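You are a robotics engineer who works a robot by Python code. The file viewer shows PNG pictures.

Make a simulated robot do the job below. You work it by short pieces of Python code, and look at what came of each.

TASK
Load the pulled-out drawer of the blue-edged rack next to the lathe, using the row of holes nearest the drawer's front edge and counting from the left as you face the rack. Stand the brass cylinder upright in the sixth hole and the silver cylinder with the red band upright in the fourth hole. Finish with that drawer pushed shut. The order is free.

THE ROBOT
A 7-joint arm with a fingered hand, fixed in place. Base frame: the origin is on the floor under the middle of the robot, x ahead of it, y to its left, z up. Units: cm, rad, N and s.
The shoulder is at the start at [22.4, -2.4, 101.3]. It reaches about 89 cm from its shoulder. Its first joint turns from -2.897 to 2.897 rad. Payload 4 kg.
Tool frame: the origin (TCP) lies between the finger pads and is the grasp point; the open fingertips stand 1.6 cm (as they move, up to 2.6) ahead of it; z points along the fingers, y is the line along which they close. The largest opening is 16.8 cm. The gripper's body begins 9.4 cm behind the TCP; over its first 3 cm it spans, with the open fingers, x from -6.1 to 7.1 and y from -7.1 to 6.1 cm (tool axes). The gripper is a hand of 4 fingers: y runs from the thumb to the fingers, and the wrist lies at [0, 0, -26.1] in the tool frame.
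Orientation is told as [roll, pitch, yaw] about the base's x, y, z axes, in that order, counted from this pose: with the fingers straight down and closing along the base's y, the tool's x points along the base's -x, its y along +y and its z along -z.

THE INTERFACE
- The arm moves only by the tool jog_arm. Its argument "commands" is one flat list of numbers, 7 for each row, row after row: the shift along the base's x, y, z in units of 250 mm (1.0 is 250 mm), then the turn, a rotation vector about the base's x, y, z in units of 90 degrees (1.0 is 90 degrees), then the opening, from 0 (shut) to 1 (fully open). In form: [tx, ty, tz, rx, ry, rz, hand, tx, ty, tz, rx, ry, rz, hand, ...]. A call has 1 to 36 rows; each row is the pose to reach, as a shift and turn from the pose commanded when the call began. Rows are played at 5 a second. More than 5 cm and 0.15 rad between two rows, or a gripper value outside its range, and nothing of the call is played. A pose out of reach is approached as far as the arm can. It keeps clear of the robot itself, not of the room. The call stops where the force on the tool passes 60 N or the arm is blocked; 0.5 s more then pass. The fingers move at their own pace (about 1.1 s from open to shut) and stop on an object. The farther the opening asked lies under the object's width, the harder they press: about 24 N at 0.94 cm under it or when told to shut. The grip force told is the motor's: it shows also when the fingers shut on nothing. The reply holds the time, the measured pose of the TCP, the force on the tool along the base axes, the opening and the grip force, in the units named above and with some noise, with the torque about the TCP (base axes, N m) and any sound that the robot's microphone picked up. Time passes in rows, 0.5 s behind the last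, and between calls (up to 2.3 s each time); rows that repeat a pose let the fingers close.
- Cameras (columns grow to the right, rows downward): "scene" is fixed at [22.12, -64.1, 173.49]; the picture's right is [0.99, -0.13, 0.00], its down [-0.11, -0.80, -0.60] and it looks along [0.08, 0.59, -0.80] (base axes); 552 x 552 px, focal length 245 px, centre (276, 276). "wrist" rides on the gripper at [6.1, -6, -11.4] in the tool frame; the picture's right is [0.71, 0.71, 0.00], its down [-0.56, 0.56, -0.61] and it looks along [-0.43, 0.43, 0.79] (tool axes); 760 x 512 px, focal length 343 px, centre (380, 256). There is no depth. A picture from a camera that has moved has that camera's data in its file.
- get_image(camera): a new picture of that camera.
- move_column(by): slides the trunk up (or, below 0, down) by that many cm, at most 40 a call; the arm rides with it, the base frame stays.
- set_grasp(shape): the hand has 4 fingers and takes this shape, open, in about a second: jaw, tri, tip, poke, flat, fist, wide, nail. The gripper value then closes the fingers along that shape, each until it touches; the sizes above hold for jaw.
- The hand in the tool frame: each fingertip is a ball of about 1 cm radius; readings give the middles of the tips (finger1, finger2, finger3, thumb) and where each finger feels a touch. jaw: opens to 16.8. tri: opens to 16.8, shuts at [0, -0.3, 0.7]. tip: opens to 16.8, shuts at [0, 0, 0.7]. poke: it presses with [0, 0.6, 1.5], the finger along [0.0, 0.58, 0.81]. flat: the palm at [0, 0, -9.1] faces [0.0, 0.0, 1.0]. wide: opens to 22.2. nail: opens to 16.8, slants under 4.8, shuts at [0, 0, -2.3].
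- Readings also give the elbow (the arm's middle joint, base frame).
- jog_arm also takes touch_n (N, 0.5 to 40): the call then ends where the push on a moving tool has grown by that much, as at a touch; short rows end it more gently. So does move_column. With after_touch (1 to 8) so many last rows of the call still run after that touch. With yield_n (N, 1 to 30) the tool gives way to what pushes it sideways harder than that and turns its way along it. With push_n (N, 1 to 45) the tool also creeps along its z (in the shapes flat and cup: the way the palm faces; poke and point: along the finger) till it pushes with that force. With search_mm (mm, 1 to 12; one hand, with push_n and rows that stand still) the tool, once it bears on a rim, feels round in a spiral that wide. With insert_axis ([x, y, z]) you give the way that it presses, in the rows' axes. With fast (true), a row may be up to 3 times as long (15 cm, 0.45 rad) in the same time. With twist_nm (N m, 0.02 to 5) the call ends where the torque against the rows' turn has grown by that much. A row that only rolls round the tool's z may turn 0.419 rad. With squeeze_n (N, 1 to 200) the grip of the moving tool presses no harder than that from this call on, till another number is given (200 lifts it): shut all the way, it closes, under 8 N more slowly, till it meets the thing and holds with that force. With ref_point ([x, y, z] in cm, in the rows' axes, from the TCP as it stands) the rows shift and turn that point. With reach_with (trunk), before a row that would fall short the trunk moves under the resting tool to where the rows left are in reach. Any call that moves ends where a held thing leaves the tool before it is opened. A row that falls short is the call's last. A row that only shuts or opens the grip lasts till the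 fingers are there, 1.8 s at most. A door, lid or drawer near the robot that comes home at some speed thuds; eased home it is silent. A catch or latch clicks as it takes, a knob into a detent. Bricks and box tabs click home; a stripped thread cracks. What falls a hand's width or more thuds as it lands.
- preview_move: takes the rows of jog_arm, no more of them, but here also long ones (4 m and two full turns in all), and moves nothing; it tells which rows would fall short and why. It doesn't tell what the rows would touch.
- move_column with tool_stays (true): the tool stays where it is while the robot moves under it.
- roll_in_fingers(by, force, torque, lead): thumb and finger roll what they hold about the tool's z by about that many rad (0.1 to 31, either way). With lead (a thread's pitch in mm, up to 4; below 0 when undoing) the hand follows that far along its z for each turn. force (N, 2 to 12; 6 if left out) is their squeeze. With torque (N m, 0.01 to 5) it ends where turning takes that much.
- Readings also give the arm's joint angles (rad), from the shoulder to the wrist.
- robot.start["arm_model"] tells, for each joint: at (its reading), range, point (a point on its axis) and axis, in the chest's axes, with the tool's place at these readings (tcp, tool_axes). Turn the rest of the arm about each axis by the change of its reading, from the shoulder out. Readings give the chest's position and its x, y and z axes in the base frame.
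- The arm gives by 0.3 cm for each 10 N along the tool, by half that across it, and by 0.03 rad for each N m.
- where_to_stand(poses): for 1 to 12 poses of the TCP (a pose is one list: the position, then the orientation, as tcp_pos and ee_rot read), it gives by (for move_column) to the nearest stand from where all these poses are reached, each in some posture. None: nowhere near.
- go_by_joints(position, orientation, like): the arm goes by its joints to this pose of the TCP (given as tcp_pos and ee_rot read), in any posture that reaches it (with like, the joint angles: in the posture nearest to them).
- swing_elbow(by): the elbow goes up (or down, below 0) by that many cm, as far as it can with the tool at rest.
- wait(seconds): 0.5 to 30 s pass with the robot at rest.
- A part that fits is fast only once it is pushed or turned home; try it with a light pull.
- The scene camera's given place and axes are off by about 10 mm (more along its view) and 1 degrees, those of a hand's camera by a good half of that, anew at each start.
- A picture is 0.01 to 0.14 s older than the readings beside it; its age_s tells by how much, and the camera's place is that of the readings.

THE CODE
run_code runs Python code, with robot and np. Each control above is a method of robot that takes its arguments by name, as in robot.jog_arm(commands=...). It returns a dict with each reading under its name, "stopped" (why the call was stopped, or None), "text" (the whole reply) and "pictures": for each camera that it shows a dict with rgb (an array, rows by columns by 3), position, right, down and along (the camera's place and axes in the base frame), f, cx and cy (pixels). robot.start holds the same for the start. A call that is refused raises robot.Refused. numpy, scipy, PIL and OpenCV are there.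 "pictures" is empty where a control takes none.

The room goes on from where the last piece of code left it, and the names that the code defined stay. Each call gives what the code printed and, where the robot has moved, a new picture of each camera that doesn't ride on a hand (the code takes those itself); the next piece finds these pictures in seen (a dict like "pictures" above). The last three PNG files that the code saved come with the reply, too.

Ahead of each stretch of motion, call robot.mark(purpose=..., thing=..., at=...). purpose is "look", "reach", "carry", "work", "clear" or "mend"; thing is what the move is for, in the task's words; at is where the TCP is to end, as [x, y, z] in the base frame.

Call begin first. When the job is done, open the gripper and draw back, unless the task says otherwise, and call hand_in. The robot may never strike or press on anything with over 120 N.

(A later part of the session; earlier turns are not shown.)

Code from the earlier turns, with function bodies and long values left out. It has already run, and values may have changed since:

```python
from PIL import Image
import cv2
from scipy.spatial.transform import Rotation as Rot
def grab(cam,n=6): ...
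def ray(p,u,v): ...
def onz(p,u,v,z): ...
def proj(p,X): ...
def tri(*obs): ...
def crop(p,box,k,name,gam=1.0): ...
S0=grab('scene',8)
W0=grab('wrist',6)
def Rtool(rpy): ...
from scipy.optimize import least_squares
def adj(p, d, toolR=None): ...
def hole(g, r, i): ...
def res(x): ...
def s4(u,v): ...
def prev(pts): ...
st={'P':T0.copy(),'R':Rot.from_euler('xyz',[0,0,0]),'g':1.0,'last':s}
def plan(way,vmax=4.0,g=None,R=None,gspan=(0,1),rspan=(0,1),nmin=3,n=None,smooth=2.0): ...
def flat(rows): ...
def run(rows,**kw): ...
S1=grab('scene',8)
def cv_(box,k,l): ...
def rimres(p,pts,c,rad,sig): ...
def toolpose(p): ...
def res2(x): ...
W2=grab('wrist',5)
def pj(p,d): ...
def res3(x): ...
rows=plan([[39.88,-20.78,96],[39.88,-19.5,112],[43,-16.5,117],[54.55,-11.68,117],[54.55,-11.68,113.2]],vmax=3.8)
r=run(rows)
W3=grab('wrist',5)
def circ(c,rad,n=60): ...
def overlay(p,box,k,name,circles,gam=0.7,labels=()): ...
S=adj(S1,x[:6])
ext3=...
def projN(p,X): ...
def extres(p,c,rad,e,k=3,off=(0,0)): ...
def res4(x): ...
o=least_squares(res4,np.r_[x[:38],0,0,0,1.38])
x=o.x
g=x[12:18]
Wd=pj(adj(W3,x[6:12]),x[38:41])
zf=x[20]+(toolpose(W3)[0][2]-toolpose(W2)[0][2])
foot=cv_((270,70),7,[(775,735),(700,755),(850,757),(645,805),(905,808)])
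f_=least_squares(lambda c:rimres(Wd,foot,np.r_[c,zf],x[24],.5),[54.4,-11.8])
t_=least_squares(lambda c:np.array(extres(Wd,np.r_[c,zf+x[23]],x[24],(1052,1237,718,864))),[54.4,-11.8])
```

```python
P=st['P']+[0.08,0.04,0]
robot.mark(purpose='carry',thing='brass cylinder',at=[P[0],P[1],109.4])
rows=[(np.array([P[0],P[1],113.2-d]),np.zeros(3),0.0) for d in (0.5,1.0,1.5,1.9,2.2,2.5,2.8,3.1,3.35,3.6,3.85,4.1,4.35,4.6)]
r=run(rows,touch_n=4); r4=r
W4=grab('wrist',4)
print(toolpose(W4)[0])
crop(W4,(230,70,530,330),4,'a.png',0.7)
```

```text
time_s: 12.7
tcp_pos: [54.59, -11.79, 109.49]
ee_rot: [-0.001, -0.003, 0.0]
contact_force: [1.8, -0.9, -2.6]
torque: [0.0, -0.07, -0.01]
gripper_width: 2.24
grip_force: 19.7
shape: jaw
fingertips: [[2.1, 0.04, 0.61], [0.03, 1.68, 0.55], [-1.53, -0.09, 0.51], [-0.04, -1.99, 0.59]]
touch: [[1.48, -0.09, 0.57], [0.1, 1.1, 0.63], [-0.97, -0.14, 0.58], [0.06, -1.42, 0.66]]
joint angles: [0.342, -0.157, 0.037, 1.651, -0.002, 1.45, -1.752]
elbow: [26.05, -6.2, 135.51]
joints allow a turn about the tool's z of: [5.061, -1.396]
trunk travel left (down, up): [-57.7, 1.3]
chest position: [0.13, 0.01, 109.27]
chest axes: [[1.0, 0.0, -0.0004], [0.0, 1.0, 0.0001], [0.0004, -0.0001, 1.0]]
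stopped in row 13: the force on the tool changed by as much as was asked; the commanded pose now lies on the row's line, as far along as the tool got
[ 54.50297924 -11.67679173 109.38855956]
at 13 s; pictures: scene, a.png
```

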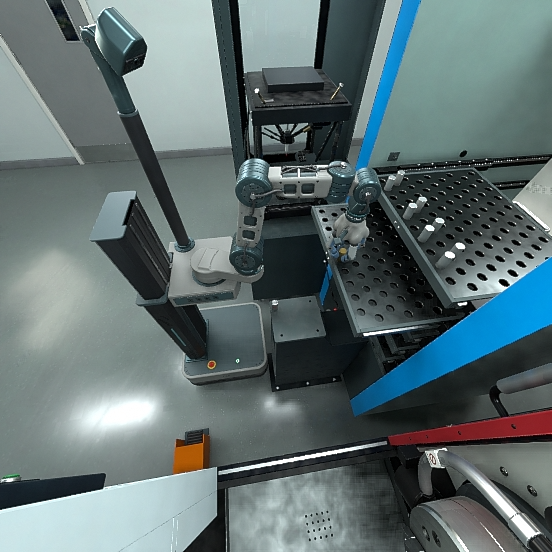

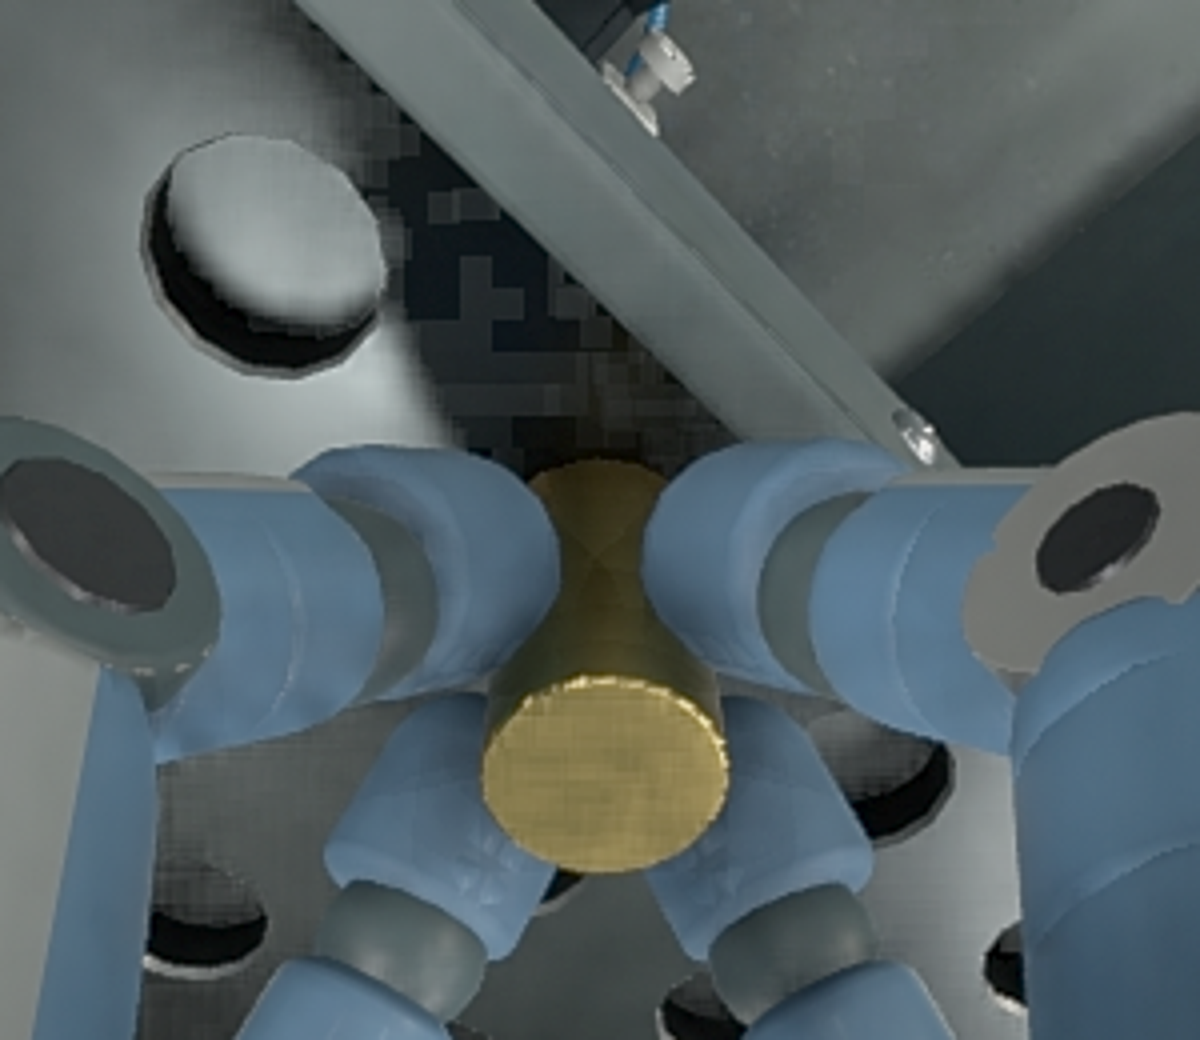

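```python
st['P']=np.array([54.63,-11.64,109.5]); st['R']=Rot.identity()
P0=st['P'].copy()
gs=5.2/16.8
rows=plan([[54.63,-11.64,116],[46,-12.5,116.5],[36,-13.9,113],[30.38,-13.86,98],[30.38,-13.86,90],[30.38,-13.86,83.6]],vmax=3.8)
rows=[(P0,np.zeros(3),gs)]+[(p,r_,gs) for p,r_,_ in rows]
for p,r_,g_ in rows: print(p.round(1),round(g_,2))
pv=robot.preview_move(commands=flat(rows)); print(pv)
Wd4=adj(W4,x[6:12])
for z in (105.8,104.9,104.7,104.5): print(z,onz(Wd4,230+290/4-.5,70+335/4-.5,z)[:2]-hole(g,0,7)[:2],np.linalg.norm(onz(Wd4,230+290/4-.5,70+335/4-.5,z)[:2]-hole(g,0,7)[:2]))
```

```text
[ 54.6 -11.6 109.5] 0.31
[ 54.6 -11.6 110.7] 0.31
[ 54.5 -11.6 113.1] 0.31
[ 52.6 -11.8 115.8] 0.31
[ 49.  -12.2 116.3] 0.31
[ 45.5 -12.6 115.9] 0.31
[ 42.  -13.1 115.1] 0.31
[ 38.8 -13.5 113.6] 0.31
[ 36.2 -13.7 111.2] 0.31
[ 34.3 -13.9 108.1] 0.31
[ 32.9 -13.9 104.8] 0.31
[ 31.8 -13.9 101.4] 0.31
[ 30.9 -13.9  97.9] 0.31
[ 30.4 -13.9  94.4] 0.31
[ 30.4 -13.9  90.8] 0.31
[ 30.4 -13.9  87.2] 0.31
[ 30.4 -13.9  84.8] 0.31
[ 30.4 -13.9  83.6] 0.31
{'stopped': None, 'text': 'every row is in reach\nfingertips at the last pose, as now bent (base frame): [[28.2, -13.9, 83.0], [30.3, -12.2, 83.0], [31.9, -13.9, 83.1], [30.3, -15.9, 83.0]]', 'every row is in reach': '', 'fingertips at the last pose, as now bent (base frame)': [[28.2, -13.9, 83.0], [30.3, -12.2, 83.0], [31.9, -13.9, 83.1], [30.3, -15.9, 83.0]], 'pictures': {}}
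105.8 [0.4422684  0.69436714] 0.8232539471931548
104.9 [0.84566358 0.78940415] 1.1568516800121122
104.7 [0.93530696 0.81052349] 1.2376378417128422
104.5 [1.02495033 0.83164282] 1.3199064234562514
at 13 s; pictures: scene
```

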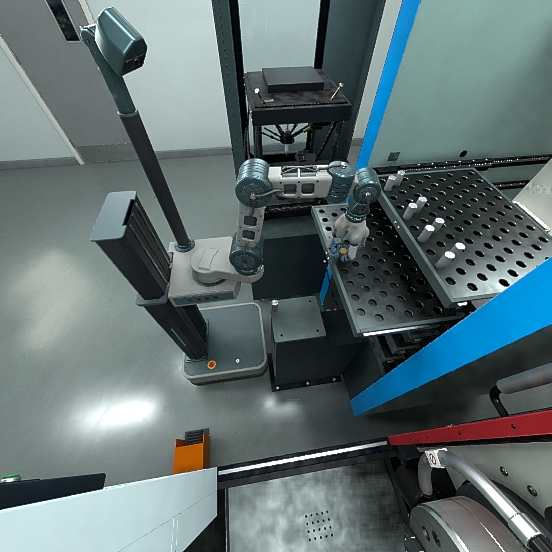

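```python
robot.mark(purpose='clear',thing='brass cylinder',at=[54.63,-11.64,114])
rows=[(P0,np.zeros(3),gs)]+[(P0+[0,0,d],np.zeros(3),gs) for d in (1.0,2.8,4.5)]
r=run(rows)
W5=robot.get_image(camera='wrist')['pictures']['wrist']
crop(W5,(230,70,530,330),3,'a.png',0.7)
robot.mark(purpose='reach',thing='silver cylinder with the red band',at=[30.38,-13.86,89])
rows=plan([[47,-12.4,116],[36,-13.9,113],[30.38,-13.86,98],[30.38,-13.86,89]],vmax=3.8)
r=run(rows)
W6=grab('wrist',3)
Image.fromarray(W6['rgb']).resize((1520,1024),Image.BICUBIC).save('b.png')
```

```text
time_s: 14.7
tcp_pos: [54.37, -11.67, 114.03]
ee_rot: [-0.001, -0.003, 0.0]
contact_force: [0.4, 0.4, 0.1]
torque: [0.03, 0.01, -0.01]
gripper_width: 5.46
grip_force: 0.1
shape: jaw
fingertips: [[3.49, 0.05, 0.76], [-0.06, 3.55, 0.61], [-3.54, -0.01, 0.65], [0.04, -3.65, 0.59]]
joint angles: [0.337, -0.148, 0.044, 1.489, -0.007, 1.607, -1.752]
elbow: [26.34, -6.33, 135.47]
joints allow a turn about the tool's z of: [5.061, -1.396]
trunk travel left (down, up): [-57.7, 1.3]
chest position: [0.09, 0.02, 109.27]
chest axes: [[1.0, 0.0, 0.0], [0.0, 1.0, 0.0], [0.0, 0.0, 1.0]]
time_s: 18.8
tcp_pos: [30.22, -13.9, 88.98]
ee_rot: [-0.001, -0.001, 0.0]
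contact_force: [-1.1, 0.0, 0.2]
torque: [0.01, 0.02, 0.03]
gripper_width: 5.46
grip_force: 0.0
shape: jaw
fingertips: [[3.49, 0.05, 0.76], [-0.06, 3.55, 0.61], [-3.54, -0.01, 0.65], [0.04, -3.65, 0.59]]
joint angles: [1.393, -1.51, -0.089, 2.58, 0.0, 0.653, -1.454]
elbow: [10.06, -16.16, 135.57]
joints allow a turn about the tool's z of: [4.363, -1.396]
trunk travel left (down, up): [-57.7, 1.3]
chest position: [0.08, 0.02, 109.28]
chest axes: [[1.0, 0.0, 0.0001], [0.0, 1.0, 0.0], [-0.0001, 0.0, 1.0]]
at 19 s; pictures: scene, a.png, b.png
```

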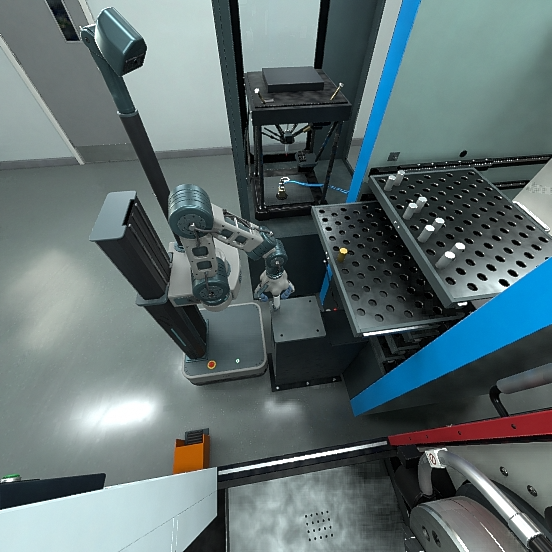

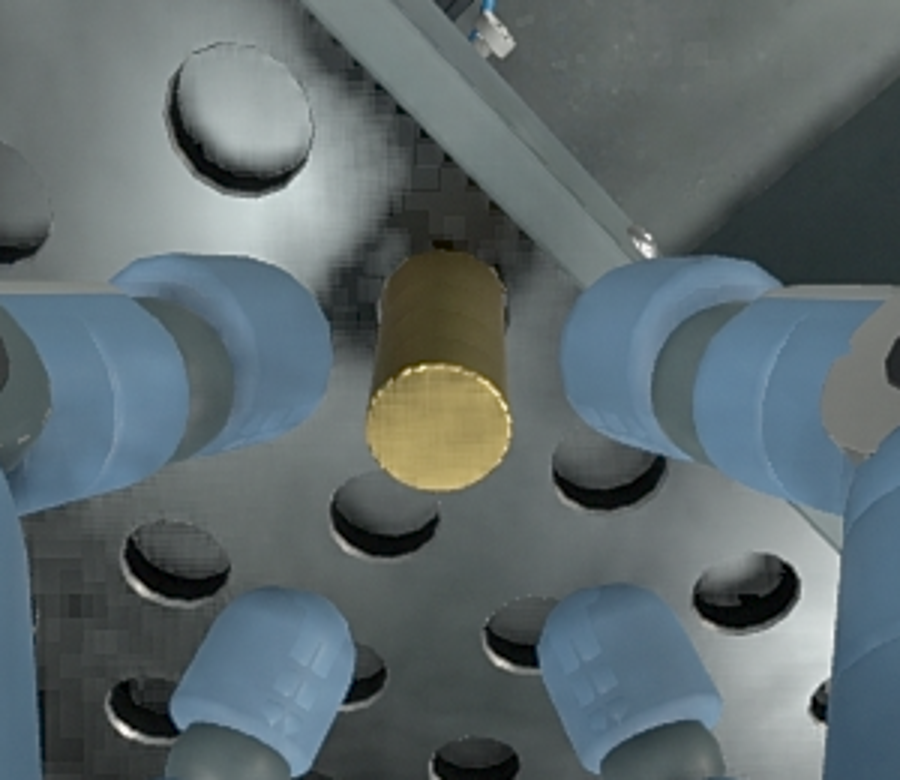

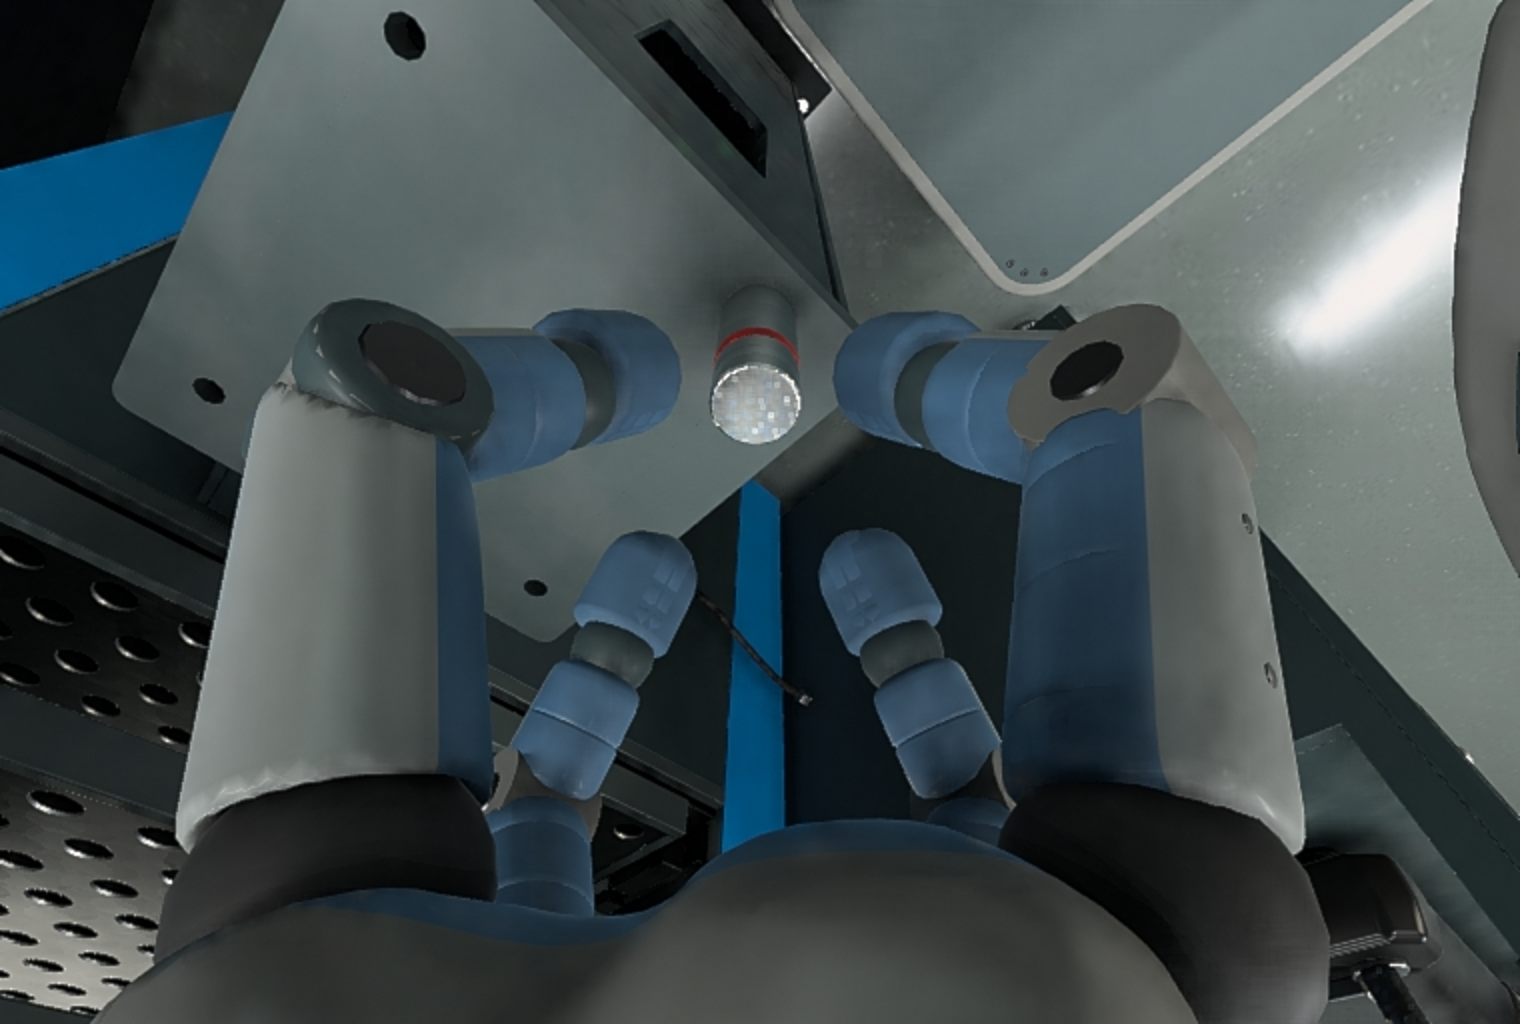

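```python
Wd6=adj(W6,x[6:12]);Tt=toolpose(W6)[0]
t_=least_squares(lambda c:np.array(extres(Wd6,np.r_[c,x[20]+x[27]],x[28],(710,802,362,444),k=2)),[30.4,-13.8]); print('silver top',t_.x,t_.fun.round(1),'tool',Tt)
d=np.clip(t_.x-Tt[:2],-.5,.5); print(d)
P=st['P']+np.r_[d,0]; P[2]=83.6
robot.mark(purpose='reach',thing='silver cylinder with the red band',at=[float(v) for v in P])
rows=plan([[P[0],P[1],86.5],P],vmax=2.5,g=4.6/16.8)
rows+=[(rows[-1][0],np.zeros(3),0.0)]
r=run(rows,squeeze_n=20)
W7=grab('wrist',4);print(toolpose(W7)[0])
crop(W7,(300,150,460,310),6,'a.png',0.7)
```

```text
silver top [ 30.41298301 -13.87281388] [-0.4  0.4 -0.2  0.3] tool [ 30.31278091 -13.794128    89.02380082]
[ 0.10020209 -0.07868589]
time_s: 21.9
tcp_pos: [30.36, -13.91, 83.56]
ee_rot: [-0.001, -0.001, 0.0]
contact_force: [-0.3, 0.4, -0.1]
torque: [-0.03, 0.02, -0.01]
gripper_width: 2.12
grip_force: 20.2
shape: jaw
fingertips: [[1.74, 0.01, 0.6], [-0.03, 1.92, 0.59], [-1.9, 0.0, 0.6], [0.06, -1.79, 0.53]]
touch: [[1.04, 0.0, 0.62], [-0.02, 1.31, 0.56], [-1.31, 0.04, 0.59], [0.03, -1.22, 0.58]]
joint angles: [1.436, -1.55, 0.148, 2.58, 0.0, 0.415, -1.456]
elbow: [15.59, -15.59, 134.58]
joints allow a turn about the tool's z of: [4.538, -1.396]
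trunk travel left (down, up): [-57.7, 1.3]
chest position: [0.01, 0.06, 109.01]
chest axes: [[1.0, 0.0, 0.0], [0.0, 1.0, 0.0001], [0.0, -0.0001, 1.0]]
[ 30.35070739 -13.97553418  83.61263886]
at 22 s; pictures: scene, a.png
```

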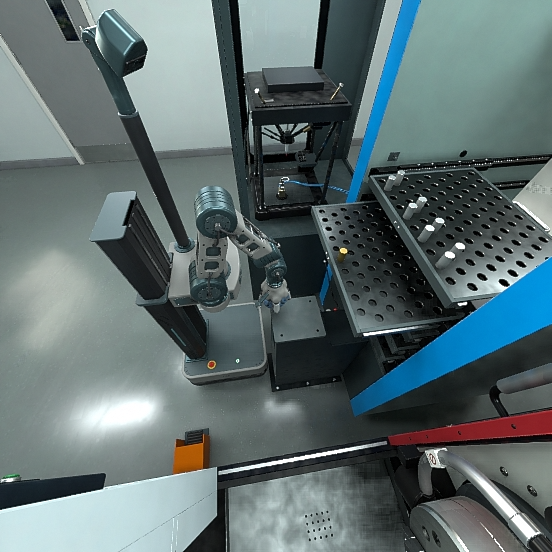

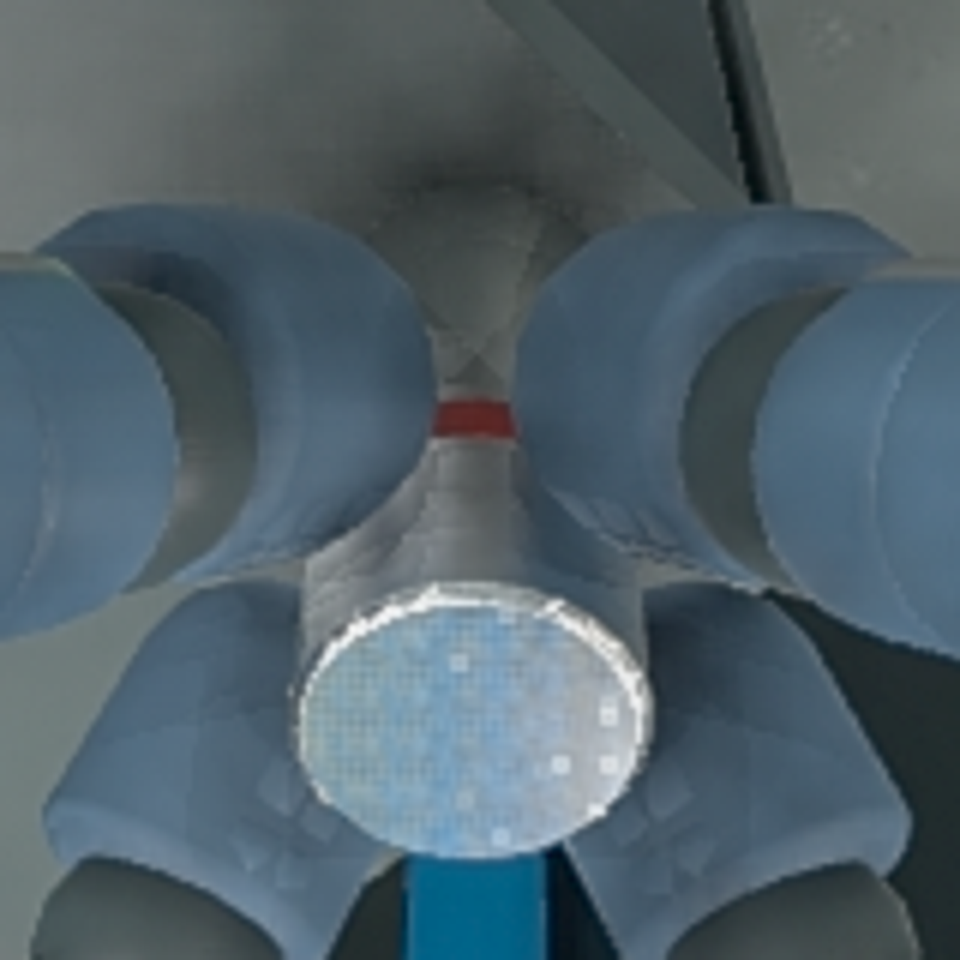

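```python
H4=[54.40,-1.17]
robot.mark(purpose='carry',thing='silver cylinder with the red band',at=H4+[113.0])
p=st['P']
rows=plan([[p[0],p[1],92],[35,-11.5,108],[41.5,-7.5,117],H4+[117],H4+[113.0]],vmax=3.8)
for p,r_,g_ in rows: print(p.round(1),round(g_,2))
pv=robot.preview_move(commands=flat(rows))['text'];print(pv)
if pv.startswith('every row'):
    r=run(rows)
    W8=grab('wrist',5)
    Wd8=adj(W8,x[6:12])
    overlay(Wd8,(0,0,560,420),3,'a.png',[(hole(g,r_,i),x[41],(255,0,0)) for r_ in range(5) for i in range(1,10)],labels=[(hole(g,0,i),str(i)) for i in range(1,9)])
    crop(W8,(270,70,430,300),6,'c.png',0.6)
    print(toolpose(W8)[0])
```

```text
[ 30.5 -13.9  84.9] 0.0
[ 30.5 -13.9  87.4] 0.0
[ 30.8 -13.8  91.1] 0.0
[ 31.4 -13.4  94.9] 0.0
[ 32.3 -12.9  98.5] 0.0
[ 33.4 -12.4 102.1] 0.0
[ 34.6 -11.7 105.6] 0.0
[ 36.1 -10.8 108.9] 0.0
[ 37.9  -9.7 112.1] 0.0
[ 40.3  -8.3 114.6] 0.0
[ 43.3  -6.7 116.3] 0.0
[ 46.6  -5.  116.9] 0.0
[ 50.   -3.3 116.9] 0.0
[ 53.3  -1.7 116.3] 0.0
[ 54.4  -1.2 114.3] 0.0
[ 54.4  -1.2 113. ] 0.0
every row is in reach
fingertips at the last pose, as now bent (base frame): [[52.6, -1.2, 112.4], [54.4, 0.7, 112.4], [56.4, -1.2, 112.4], [54.4, -3.0, 112.4]]
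time_s: 25.5
tcp_pos: [54.34, -1.25, 112.85]
ee_rot: [-0.001, -0.001, -0.002]
contact_force: [0.6, 0.5, -0.9]
torque: [0.01, 0.01, -0.04]
gripper_width: 2.08
grip_force: 19.8
shape: jaw
fingertips: [[1.74, 0.07, 0.66], [-0.03, 1.92, 0.59], [-1.9, 0.0, 0.6], [0.06, -1.79, 0.53]]
touch: [[1.11, -0.03, 0.59], [0.04, 1.35, 0.55], [-1.4, -0.05, 0.62], [-0.01, -1.24, 0.65]]
joint angles: [0.972, -1.281, 0.374, 1.08, -0.007, 1.688, -1.253]
elbow: [27.52, -10.04, 132.0]
joints allow a turn about the tool's z of: [4.363, -1.745]
trunk travel left (down, up): [-57.4, 1.6]
chest position: [0.02, -0.05, 108.87]
chest axes: [[1.0, 0.0, 0.0], [0.0, 1.0, 0.0002], [0.0, -0.0002, 1.0]]
[ 54.35727687  -1.15960712 112.80330547]
at 26 s; pictures: scene, a.png, c.png
```

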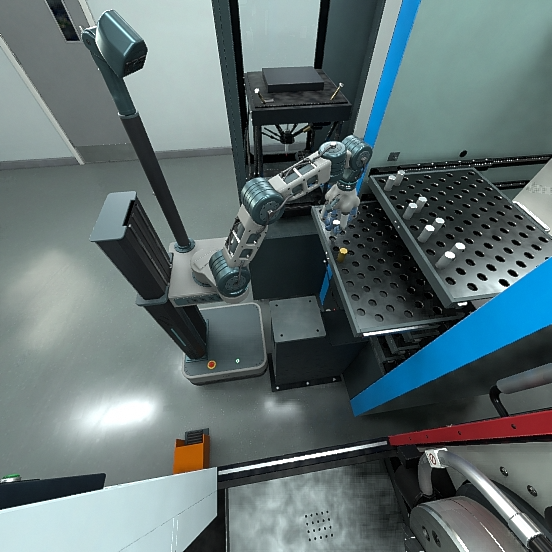

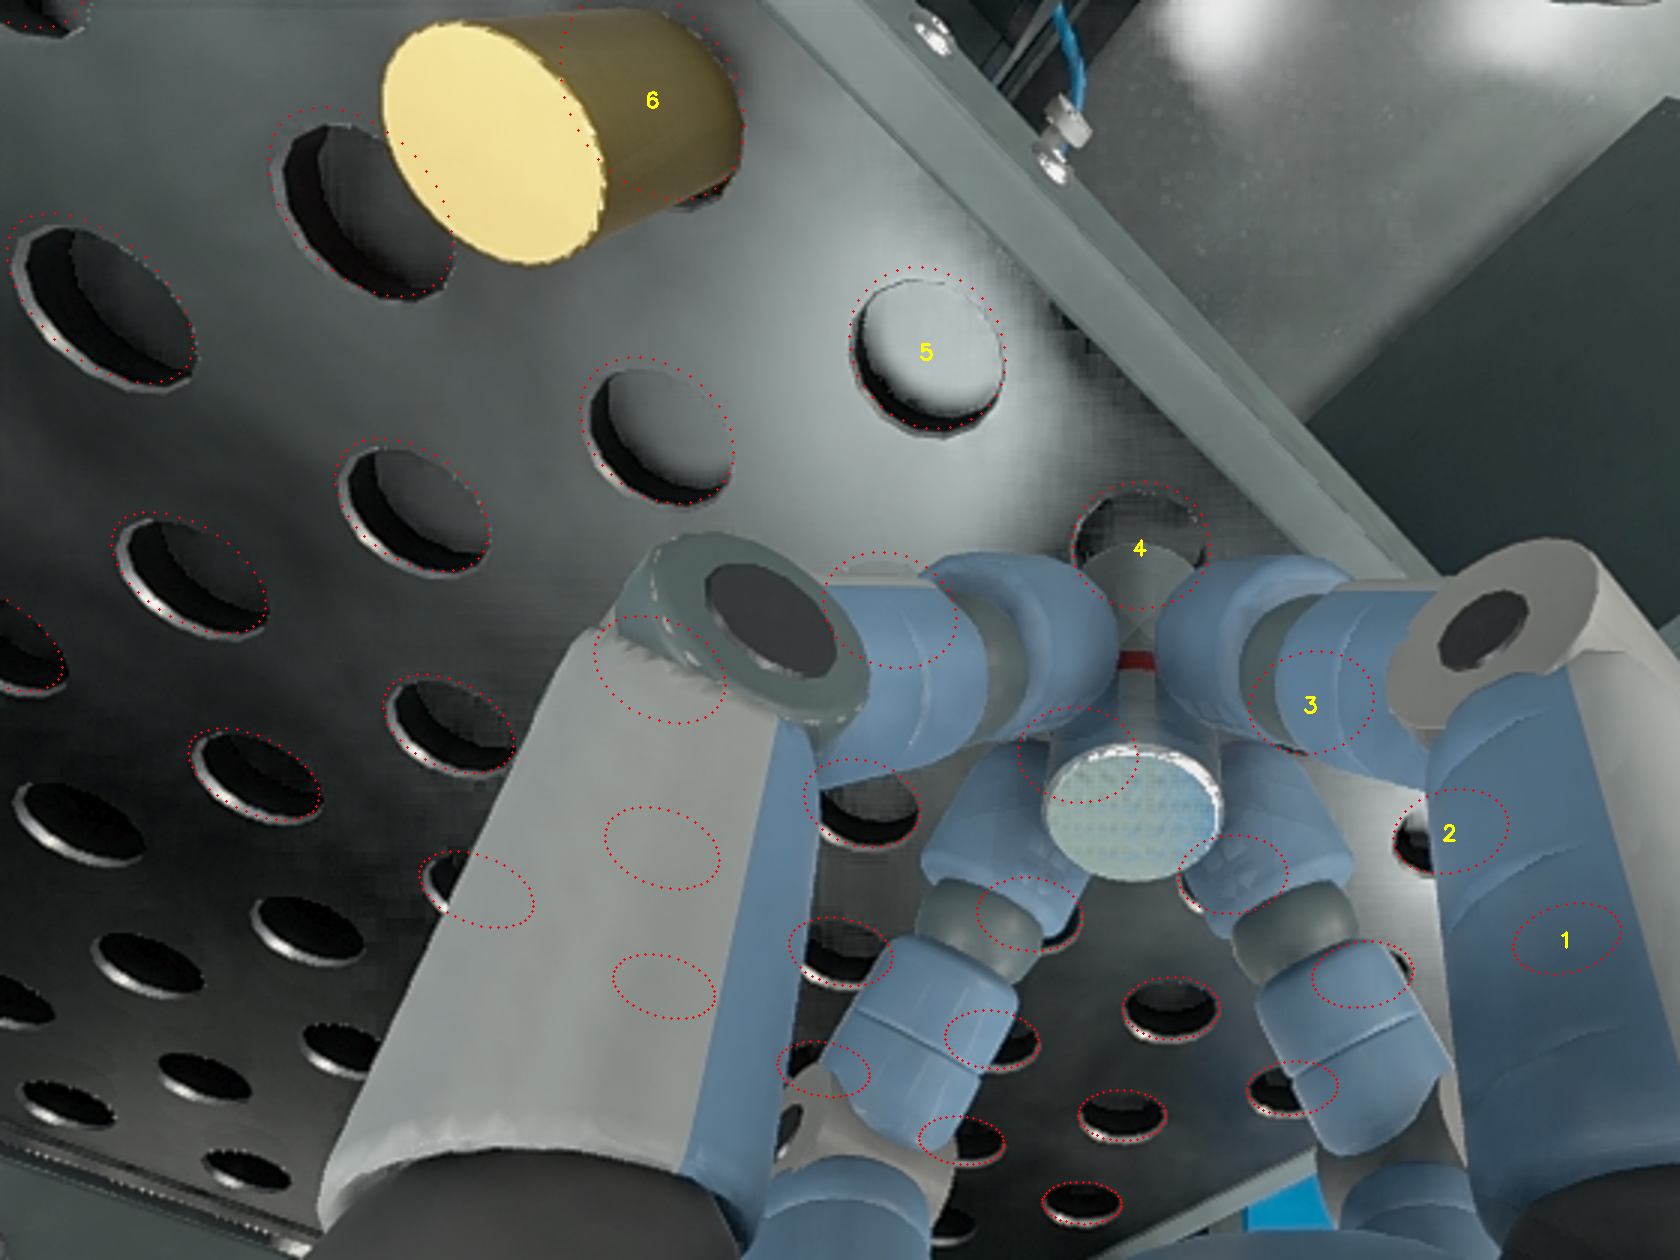

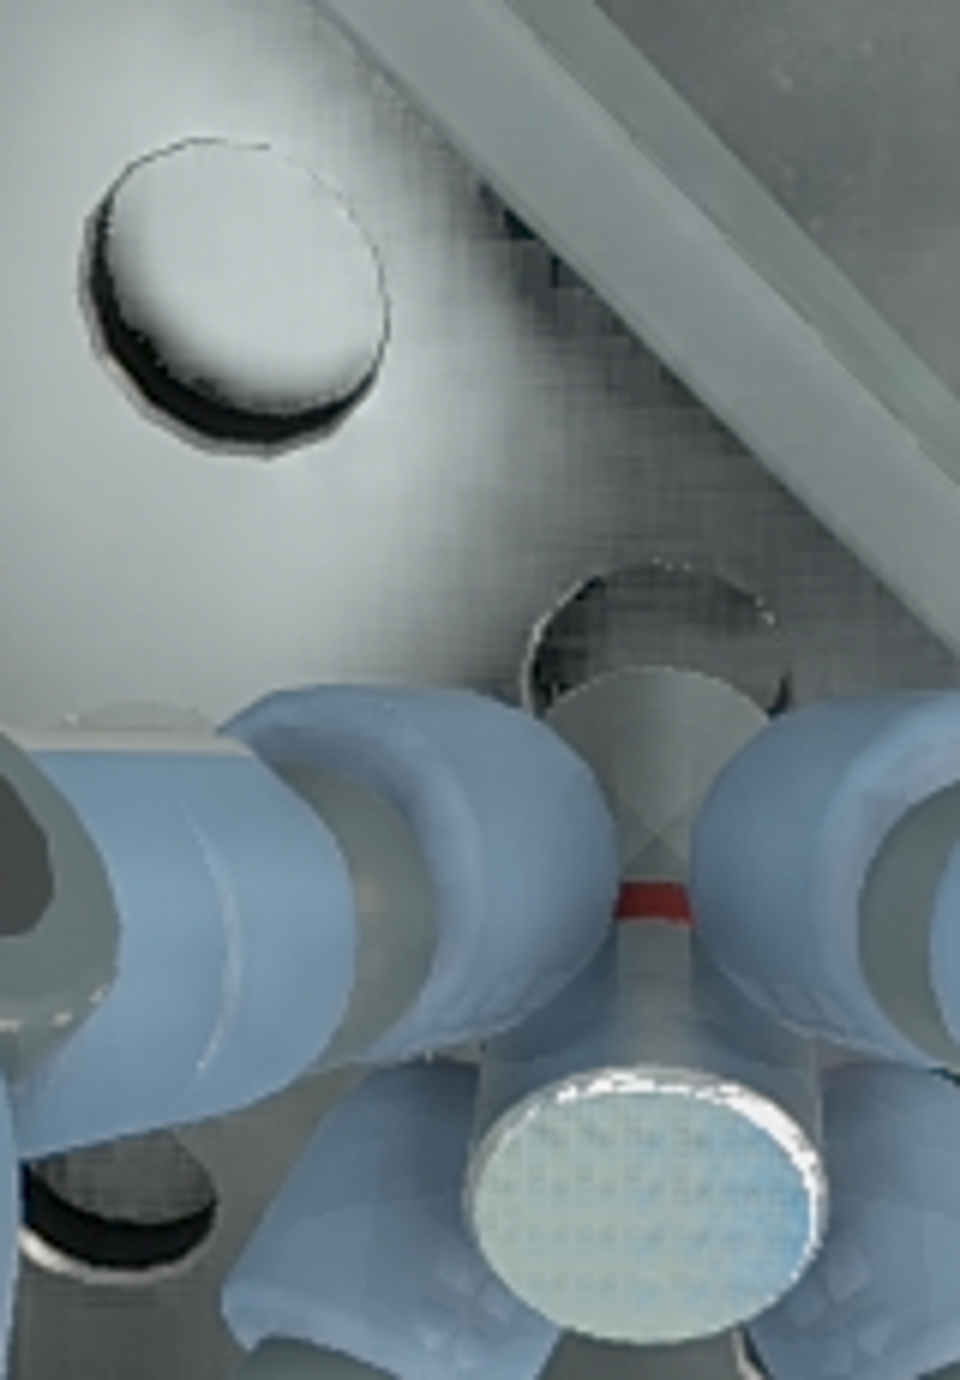

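```python
ext8={(0,5):(851,1006,279,439),(1,5):(584,None,369,507),(1,6):(277,None,123,302),(2,6):(338,491,446,579),(2,7):(12,197,225,394),
(3,6):(117,271,518,640),(3,5):(387,None,679,777),(4,6):(192,323,732,825),(0,4):(1071,1210,490,None),
(2,2):(1125,1217,981,1043),(3,1):(1080,1165,1092,1144),(4,1):(1043,1120,1183,1225),(0,2):(1394,None,None,None),(2,4):(None,920,None,851)}
f8=least_squares(lambda d:np.concatenate([extres(Wd8,hole(g,*k)+d,x[41],e) for k,e in ext8.items()]),[0,0,0.])
print(f8.x,np.std(f8.fun)); h4=hole(g,0,4)+f8.x; print('hole4',h4)
zf=x[20]+(toolpose(W8)[0][2]-toolpose(W7)[0][2])
foot=cv_((270,70),6,[(657,665),(600,679),(715,681),(545,715),(770,718)])
f_=least_squares(lambda c:rimres(Wd8,foot,np.r_[c,zf],x[28],.5),[54.4,-1.2]); print('foot',f_.x,zf,f_.fun.round(1))
t_=least_squares(lambda c:np.array(extres(Wd8,np.r_[c,zf+x[27]],x[28],(466,829,1066,1346),k=6,off=(270,70))),[54.4,-1.2]); print('top',t_.x,t_.fun.round(1))
b_=least_squares(lambda c:np.array(extres(Wd8,c,x[24]-.05,(382,607,21,266))),[54.4,-11.7,110.4]); print('brass top',b_.x,b_.fun.round(1),hole(g,0,6)+f8.x)
```

```text
[ 0.12326191  0.1076982  -0.02467524] 0.5157377811052831
hole4 [ 54.55560651  -1.01068261 105.7792353 ]
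foot [54.52969211 -1.06118794] 108.00648423313805 [ 0.7 -0.6 -0.7  0.4  0.5]
top [54.61622527 -0.97888875] [ 0.1 -0.1  0.3 -0.4]
brass top [ 54.43648944 -11.5914728  110.92246275] [-0.  0.  0. -0.] [ 54.60034812 -11.61945431 105.7792353 ]
at 26 s; pictures: none, as the robot has not moved
```

```python
P=st['P']+[0.02,0.04,0]
robot.mark(purpose='carry',thing='silver cylinder with the red band',at=[P[0],P[1],109.4])
rows=[(np.array([P[0],P[1],113.0-d]),np.zeros(3),0.0) for d in (0.5,1.0,1.5,1.9,2.2,2.5,2.8,3.1,3.35,3.6,3.8,4.0,4.2,4.4)]
r=run(rows,touch_n=4)
W9=grab('wrist',4)
print(toolpose(W9)[0])
crop(W9,(130,0,530,330),3,'a.png',0.7)
```

```text
time_s: 28.5
tcp_pos: [54.43, -1.12, 109.43]
ee_rot: [-0.001, -0.001, 0.0]
contact_force: [0.8, -0.7, 1.3]
torque: [0.0, -0.02, -0.01]
gripper_width: 2.1
grip_force: 20.1
shape: jaw
fingertips: [[1.74, 0.07, 0.66], [-0.03, 1.92, 0.59], [-1.9, 0.0, 0.6], [0.06, -1.79, 0.53]]
touch: [[1.13, 0.0, 0.59], [-0.01, 1.35, 0.57], [-1.39, 0.04, 0.56], [0.01, -1.15, 0.56]]
joint angles: [1.058, -1.367, 0.408, 1.157, -0.07, 1.574, -1.194]
elbow: [27.16, -10.24, 131.82]
joints allow a turn about the tool's z of: [5.585, -2.793]
trunk travel left (down, up): [-57.4, 1.6]
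chest position: [0.01, -0.0, 109.11]
chest axes: [[1.0, 0.0, 0.0], [0.0, 1.0, 0.0], [0.0, 0.0, 1.0]]
stopped in row 13: the force on the tool changed by as much as was asked; the commanded pose now lies on the row's line, as far along as the tool got
[ 54.36774788  -1.23636801 109.27068087]
at 29 s; pictures: scene, a.png
```

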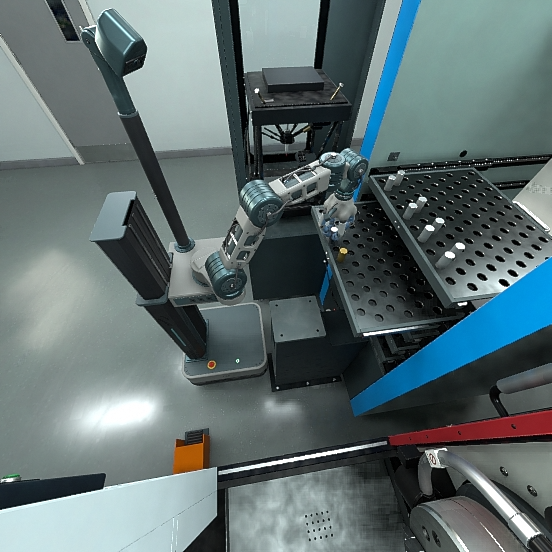

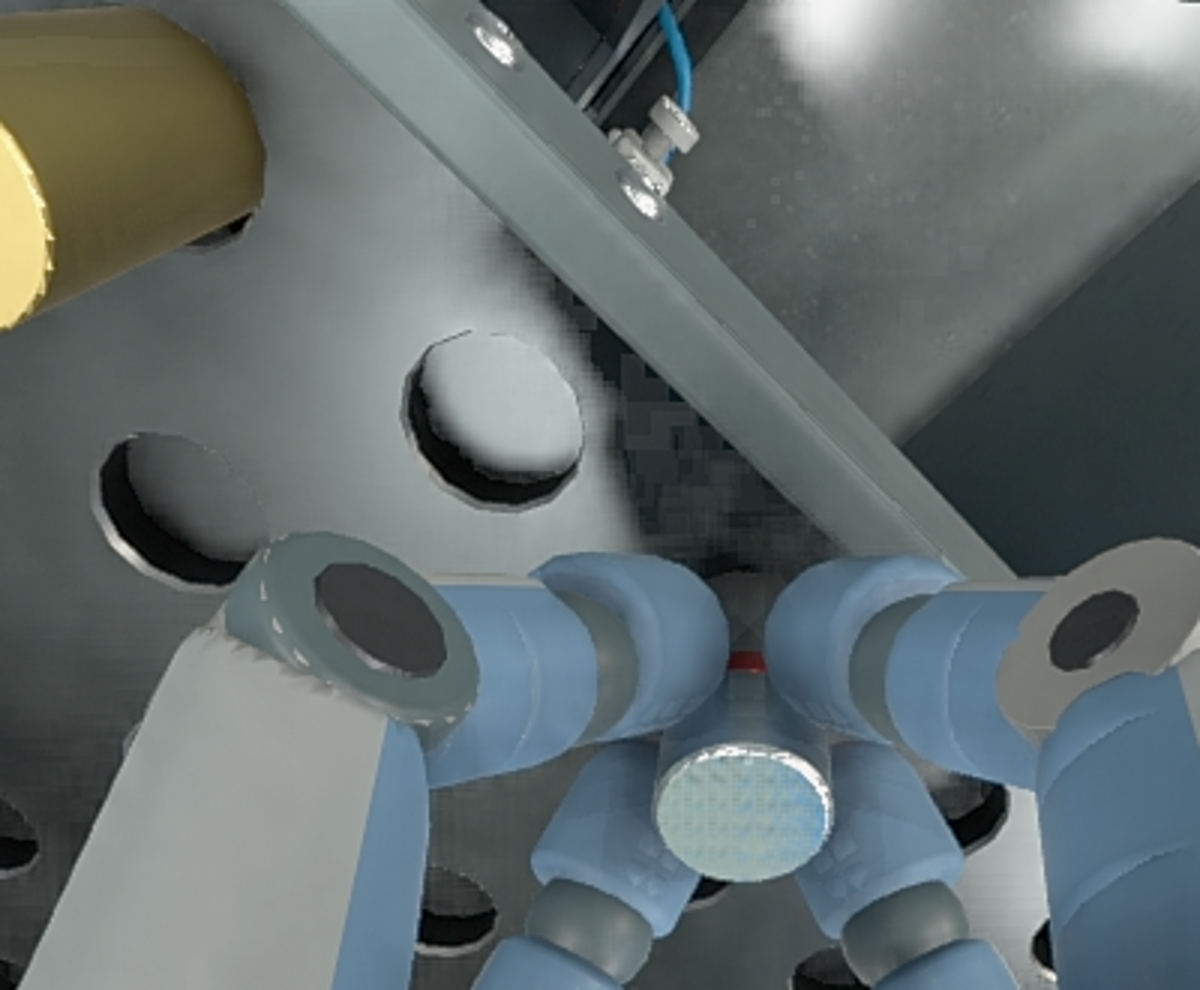

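```python
Wa=pj(adj(W0,x[6:12]),x[29:32]); Wd9=adj(W9,x[6:12]); S=adj(S0,x[:6])
for a,b in (((575,207),(495,45)),((620,250),(640,195))):
    print('screw',tri((Wa,a[0]/2-.5,a[1]/2-.5),(Wd9,130+b[0]/3-.5,b[1]/3-.5)))
def edge(obs):
    A=[];b=[]
    for p,(u,v) in obs:
        o_,d=ray(p,u,v); n=np.array([d[2],-d[0]]);n/=np.linalg.norm(n);A.append(n);b.append(n@o_[[0,2]])
    return np.linalg.lstsq(np.array(A),np.array(b),rcond=None)[0]
c0=lambda u,v:(340+u/6-.5,130+v/6-.5); c9=lambda u,v:(130+u/3-.5,v/3-.5)
print('inner',edge([(Wa,c0(0,270)),(Wd9,c9(500,222))]))
print('outer top',edge([(Wa,c0(0,190)),(Wd9,c9(690,297))]))
print('bottom',edge([(Wa,c0(0,95)),(Wd9,c9(900,447))]))
Tt,Rt=toolpose(W8)
for n_,(u,v) in dict(knuckle=(772,620),outer=(615,610),joint2=(1000,670)).items():
    o_,d=ray(Wd8,u/3,v/3);o_=Rt.T@(o_-Tt);d=Rt.T@d; print(n_,o_+d*(1.1-o_[0])/d[0])
for z in (117.5,118,118.5,119): print('upper front top',z,onz(S,*s4(479,143),z).round(1),onz(S,*s4(812,640),z).round(1))
st['P']=np.array([54.42,-1.13,109.36]); st['R']=Rot.identity()
def pvw(wps):
    rows=[(np.array(p,float),(R*st['R'].inv()).as_rotvec(),0.) for p,R in wps]
    return robot.preview_move(commands=flat(rows))['text']
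for tilt in (45,55,65):
  for yaw in (0,45,-45):
    Rp=Rot.from_euler('y',-tilt,degrees=True)*Rot.from_euler('z',yaw,degrees=True)
    Rh=Rot.from_rotvec(Rp.as_rotvec()*.5)
    print(tilt,yaw,pvw([([54.4,-1.1,114],Rot.identity()),([47,-3,113],Rh),([46.5,-5,104.5],Rp),([60,-5,104.5],Rp),([73,-5,104.5],Rp)]).split('\nfingertips')[0])
```

```text
screw (array([ 50.99589055,  -9.40656662, 104.16101889]), [array([-0.8, -0.2]), array([1.7, 0.5])])
screw (array([ 50.93113525,  -6.85003057, 104.43402915]), [array([-0.6, -0.4]), array([1.3, 1. ])])
inner [ 52.57188355 104.69580595]
outer top [ 51.20610283 105.50885144]
bottom [ 50.88435107 103.12510277]
knuckle [ 1.1        -5.43093554 -4.18777464]
outer [ 1.1        -6.40027114 -5.25085054]
joint2 [ 1.1        -3.16014162 -2.43370437]
upper front top 117.5 [ 73.4  19.7 117.5] [ 74.3 -38.4 117.5]
upper front top 118 [ 73.   18.9 118. ] [ 73.9 -38.6 118. ]
upper front top 118.5 [ 72.5  18.2 118.5] [ 73.4 -38.8 118.5]
upper front top 119 [ 72.1  17.4 119. ] [ 73.  -39.1 119. ]
45 0 would fall short: row 3 (row 3: joint 4 at its end (1 is at the shoulder); short by 3.9 cm and 0.192 rad; another posture of the arm reaches the last pose; with reach_with the robot looks for a place from which the rows are in reach)
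45 45 would fall short: row 3, 4, 5 (row 3: joint 2, 5 at its end (1 is at the shoulder); short by 7.4 cm and 0.471 rad; another posture of the arm reaches the last pose; with reach_with the robot looks for a place from which the rows are in reach)
45 -45 every row is in reach
55 0 would fall short: row 3 (row 3: joint 4 at its end (1 is at the shoulder); short by 5.3 cm and 0.297 rad; another posture of the arm reaches the last pose; with reach_with the robot looks for a place from which the rows are in reach)
55 45 would fall short: row 3, 4, 5 (row 3: joint 2, 5 at its end (1 is at the shoulder); short by 8.7 cm and 0.611 rad; another posture of the arm reaches the last pose; with reach_with the robot looks for a place from which the rows are in reach)
55 -45 every row is in reach
65 0 would fall short: row 3 (row 3: joint 4 at its end (1 is at the shoulder); short by 6.5 cm and 0.419 rad; another posture of the arm reaches the last pose; with reach_with the robot looks for a place from which the rows are in reach)
65 45 would fall short: row 2, 3, 4, 5 (row 2: joint 2, 5 at its end (1 is at the shoulder); short by 0.8 cm and 0.07 rad; another posture of the arm reaches the last pose; with reach_with the robot looks for a place from which the rows are in reach)
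65 -45 would fall short: row 3 (row 3: joint 2, 4 at its end (1 is at the shoulder); short by 0.9 cm and 0.07 rad; another posture of the arm reaches the last pose; with reach_with the robot looks for a place from which the rows are in reach)
at 29 s; pictures: scene
```

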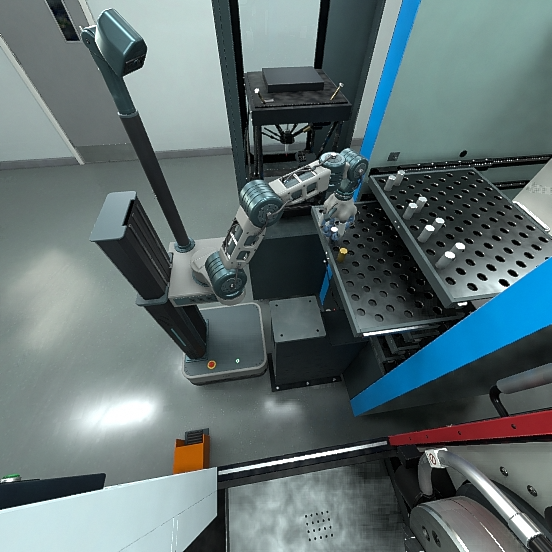

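```python
def onx(p,u,v,X):
    o_,d=ray(p,u,v); return o_+d*(X-o_[0])/d[0]
for X in (51.0,51.2):
    print(X,'top',onx(Wa,*c0(0,190),X)[2].round(1),onx(Wa,*c0(815,915),X)[2].round(1),'bottom',onx(Wa,*c0(0,95),X)[2].round(1),onx(Wa,*c0(650,685),X)[2].round(1))
print(onz(S,300+460/8-.5,190+1143/8-.5,105.9).round(1),[onz(S,300+437/8-.5,190+1175/8-.5,z).round(1) for z in (102,102.5,103)])
Rp=Rot.from_euler('y',-50,degrees=True)*Rot.from_euler('z',-45,degrees=True)
P0=st['P'].copy()
rowsA=[(P0,np.zeros(3),gs)]+[(P0+[0,0,d],np.zeros(3),gs) for d in (1.0,2.9,4.8)]
sv=dict(st); st['P']=rowsA[-1][0].copy(); st['g']=gs
rowsB=plan([[48,-2,115],[44.5,-3.5,109],[45,-3.5,104.3],[47.8,-3.5,104.3]],g=0.0,R=Rp,gspan=(.1,.8),rspan=(0.05,.95),n=13)
st.update(sv)
def clear(p,R,gr):
    Rm=R.as_matrix()@np.diag([-1,1,-1.]); rt=1+gr*8.4; rk=5.0+gr*4
    sph=[(np.array([6.1,-6,-11.4]),2.5)]
    for e in ([1,0],[0,1],[-1,0],[0,-1]):
        for t in (0,.33,.66,1): sph.append((np.r_[np.array(e)*(rt+(rk-rt)*t),.7-4.8*t],1.1+.5*t))
    out=[9e9,9e9]
    for c,rad in sph:
        q=p+Rm@c
        out[0]=min(out[0],np.linalg.norm([max(51.1-q[0],0),max(q[2]-106,0,102.8-q[2])])-rad)
        for cy in (-1.05,-11.7): out[1]=min(out[1],np.linalg.norm([max(np.hypot(q[0]-54.5,q[1]-cy)-1.27,0),max(q[2]-110.5,0)])-rad)
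    return np.round(out,1)
last=np.zeros(3)
for p,rv,gr in rowsB: print(p.round(1),round(float(np.linalg.norm(rv-last)),3),round(gr,2),clear(p,Rot.from_rotvec(rv),gr)); last=rv
push=[(np.array([xx,-3.5,104.3]),rowsB[-1][1],0.) for xx in (50,54,58,62,66,70,73)]
print(robot.preview_move(commands=flat(rowsA+rowsB+push))['text'])
```

```text
51.0 top 106.0 105.7 bottom 102.8 102.2
51.2 top 105.5 105.1 bottom 102.2 101.6
[ 51.2 -39.4 105.9] [array([ 51.5, -39.1, 102. ]), array([ 51.3, -39.2, 102.5]), array([ 51.1, -39.4, 103. ])]
[ 53.8  -1.2 114.2] 0.0 0.31 [6.4 2.4]
[ 52.7  -1.4 114.4] 0.053 0.31 [6.5 2.3]
[ 50.9  -1.6 114.6] 0.117 0.27 [6.6 2.7]
[ 49.2  -1.9 114.4] 0.117 0.23 [6.7 3. ]
[ 47.6  -2.3 113.7] 0.117 0.19 [6.5 3.5]
[ 46.5  -2.7 112.4] 0.117 0.15 [5.8 4.2]
[ 45.6  -3.  110.8] 0.117 0.11 [5.  5.1]
[ 45.   -3.3 109.2] 0.117 0.07 [4.5 6.1]
[ 44.7  -3.5 107.4] 0.117 0.03 [4.2 6.6]
[ 44.9  -3.5 105.7] 0.117 0.0 [4.  6.4]
[ 46.   -3.5 104.4] 0.117 0.0 [3.  5.3]
[ 47.2  -3.5 104.3] 0.053 0.0 [1.8 4.2]
[ 47.8  -3.5 104.3] 0.0 0.0 [1.2 3.6]
every row is in reach
fingertips at the last pose, as now bent (base frame): [[72.6, -2.3, 103.0], [74.3, -2.2, 104.9], [74.3, -5.0, 105.0], [72.6, -4.8, 102.9]]
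at 29 s; pictures: scene
```

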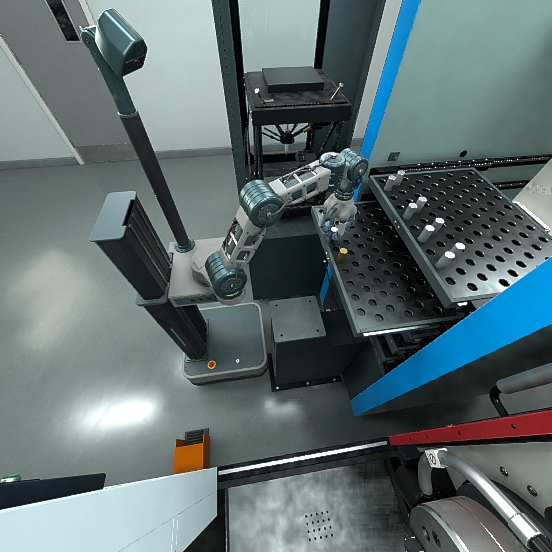

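```python
robot.mark(purpose='clear',thing='silver cylinder with the red band',at=[float(v) for v in rowsA[-1][0]])
r=run(rowsA)
W10=robot.get_image(camera='wrist')['pictures']['wrist']
crop(W10,(100,0,560,340),3,'a.png',0.7)
rowsB=plan([[48,-2,115],[44.8,-3.5,109],[45.2,-3.5,104.1],[47.8,-3.5,104.1]],g=0.0,R=Rp,gspan=(.1,.8),rspan=(0.05,.95),n=13)
robot.mark(purpose='reach',thing='pulled-out drawer',at=[47.8,-3.5,104.1])
r=run(rowsB)
W11=grab('wrist',3)
Image.fromarray(W11['rgb']).resize((1520,1024),Image.BICUBIC).save('b.png')
S2=grab('scene',5); crop(S2,(270,170,420,340),7,'c.png',0.7)
```

```text
time_s: 30.7
tcp_pos: [54.22, -0.96, 114.02]
ee_rot: [-0.001, -0.001, 0.0]
contact_force: [0.4, 0.4, 0.9]
torque: [0.02, 0.03, -0.02]
gripper_width: 5.34
grip_force: 0.0
shape: jaw
fingertips: [[3.46, -0.04, 0.74], [0.07, 3.59, 0.66], [-3.64, 0.04, 0.73], [-0.02, -3.62, 0.58]]
joint angles: [0.908, -1.216, 0.335, 1.098, 0.0, 1.707, -1.262]
elbow: [27.72, -9.4, 132.63]
joints allow a turn about the tool's z of: [4.363, -1.745]
trunk travel left (down, up): [-57.4, 1.6]
chest position: [0.02, 0.01, 109.16]
chest axes: [[1.0, 0.0, -0.0001], [0.0, 1.0, -0.0001], [0.0001, 0.0001, 1.0]]
time_s: 33.7
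tcp_pos: [47.71, -3.67, 104.34]
ee_rot: [0.699, -0.567, -1.0]
contact_force: [0.6, 0.3, -0.1]
torque: [0.01, 0.01, 0.0]
gripper_width: 0.0
grip_force: 20.1
shape: jaw
fingertips: [[0.86, -0.01, 0.83], [-0.02, 0.87, 0.73], [-0.91, 0.06, 0.74], [0.02, -0.94, 0.7]]
joint angles: [1.592, -2.258, -0.087, 2.323, 0.494, 0.138, -0.387]
elbow: [6.62, -15.54, 135.36]
joints allow a turn about the tool's z of: [3.316, -2.618]
trunk travel left (down, up): [-57.4, 1.6]
chest position: [0.03, -0.12, 108.81]
chest axes: [[1.0, 0.0, 0.0], [0.0, 1.0, 0.0001], [0.0, -0.0001, 1.0]]
at 34 s; pictures: scene, a.png, b.png, c.png
```

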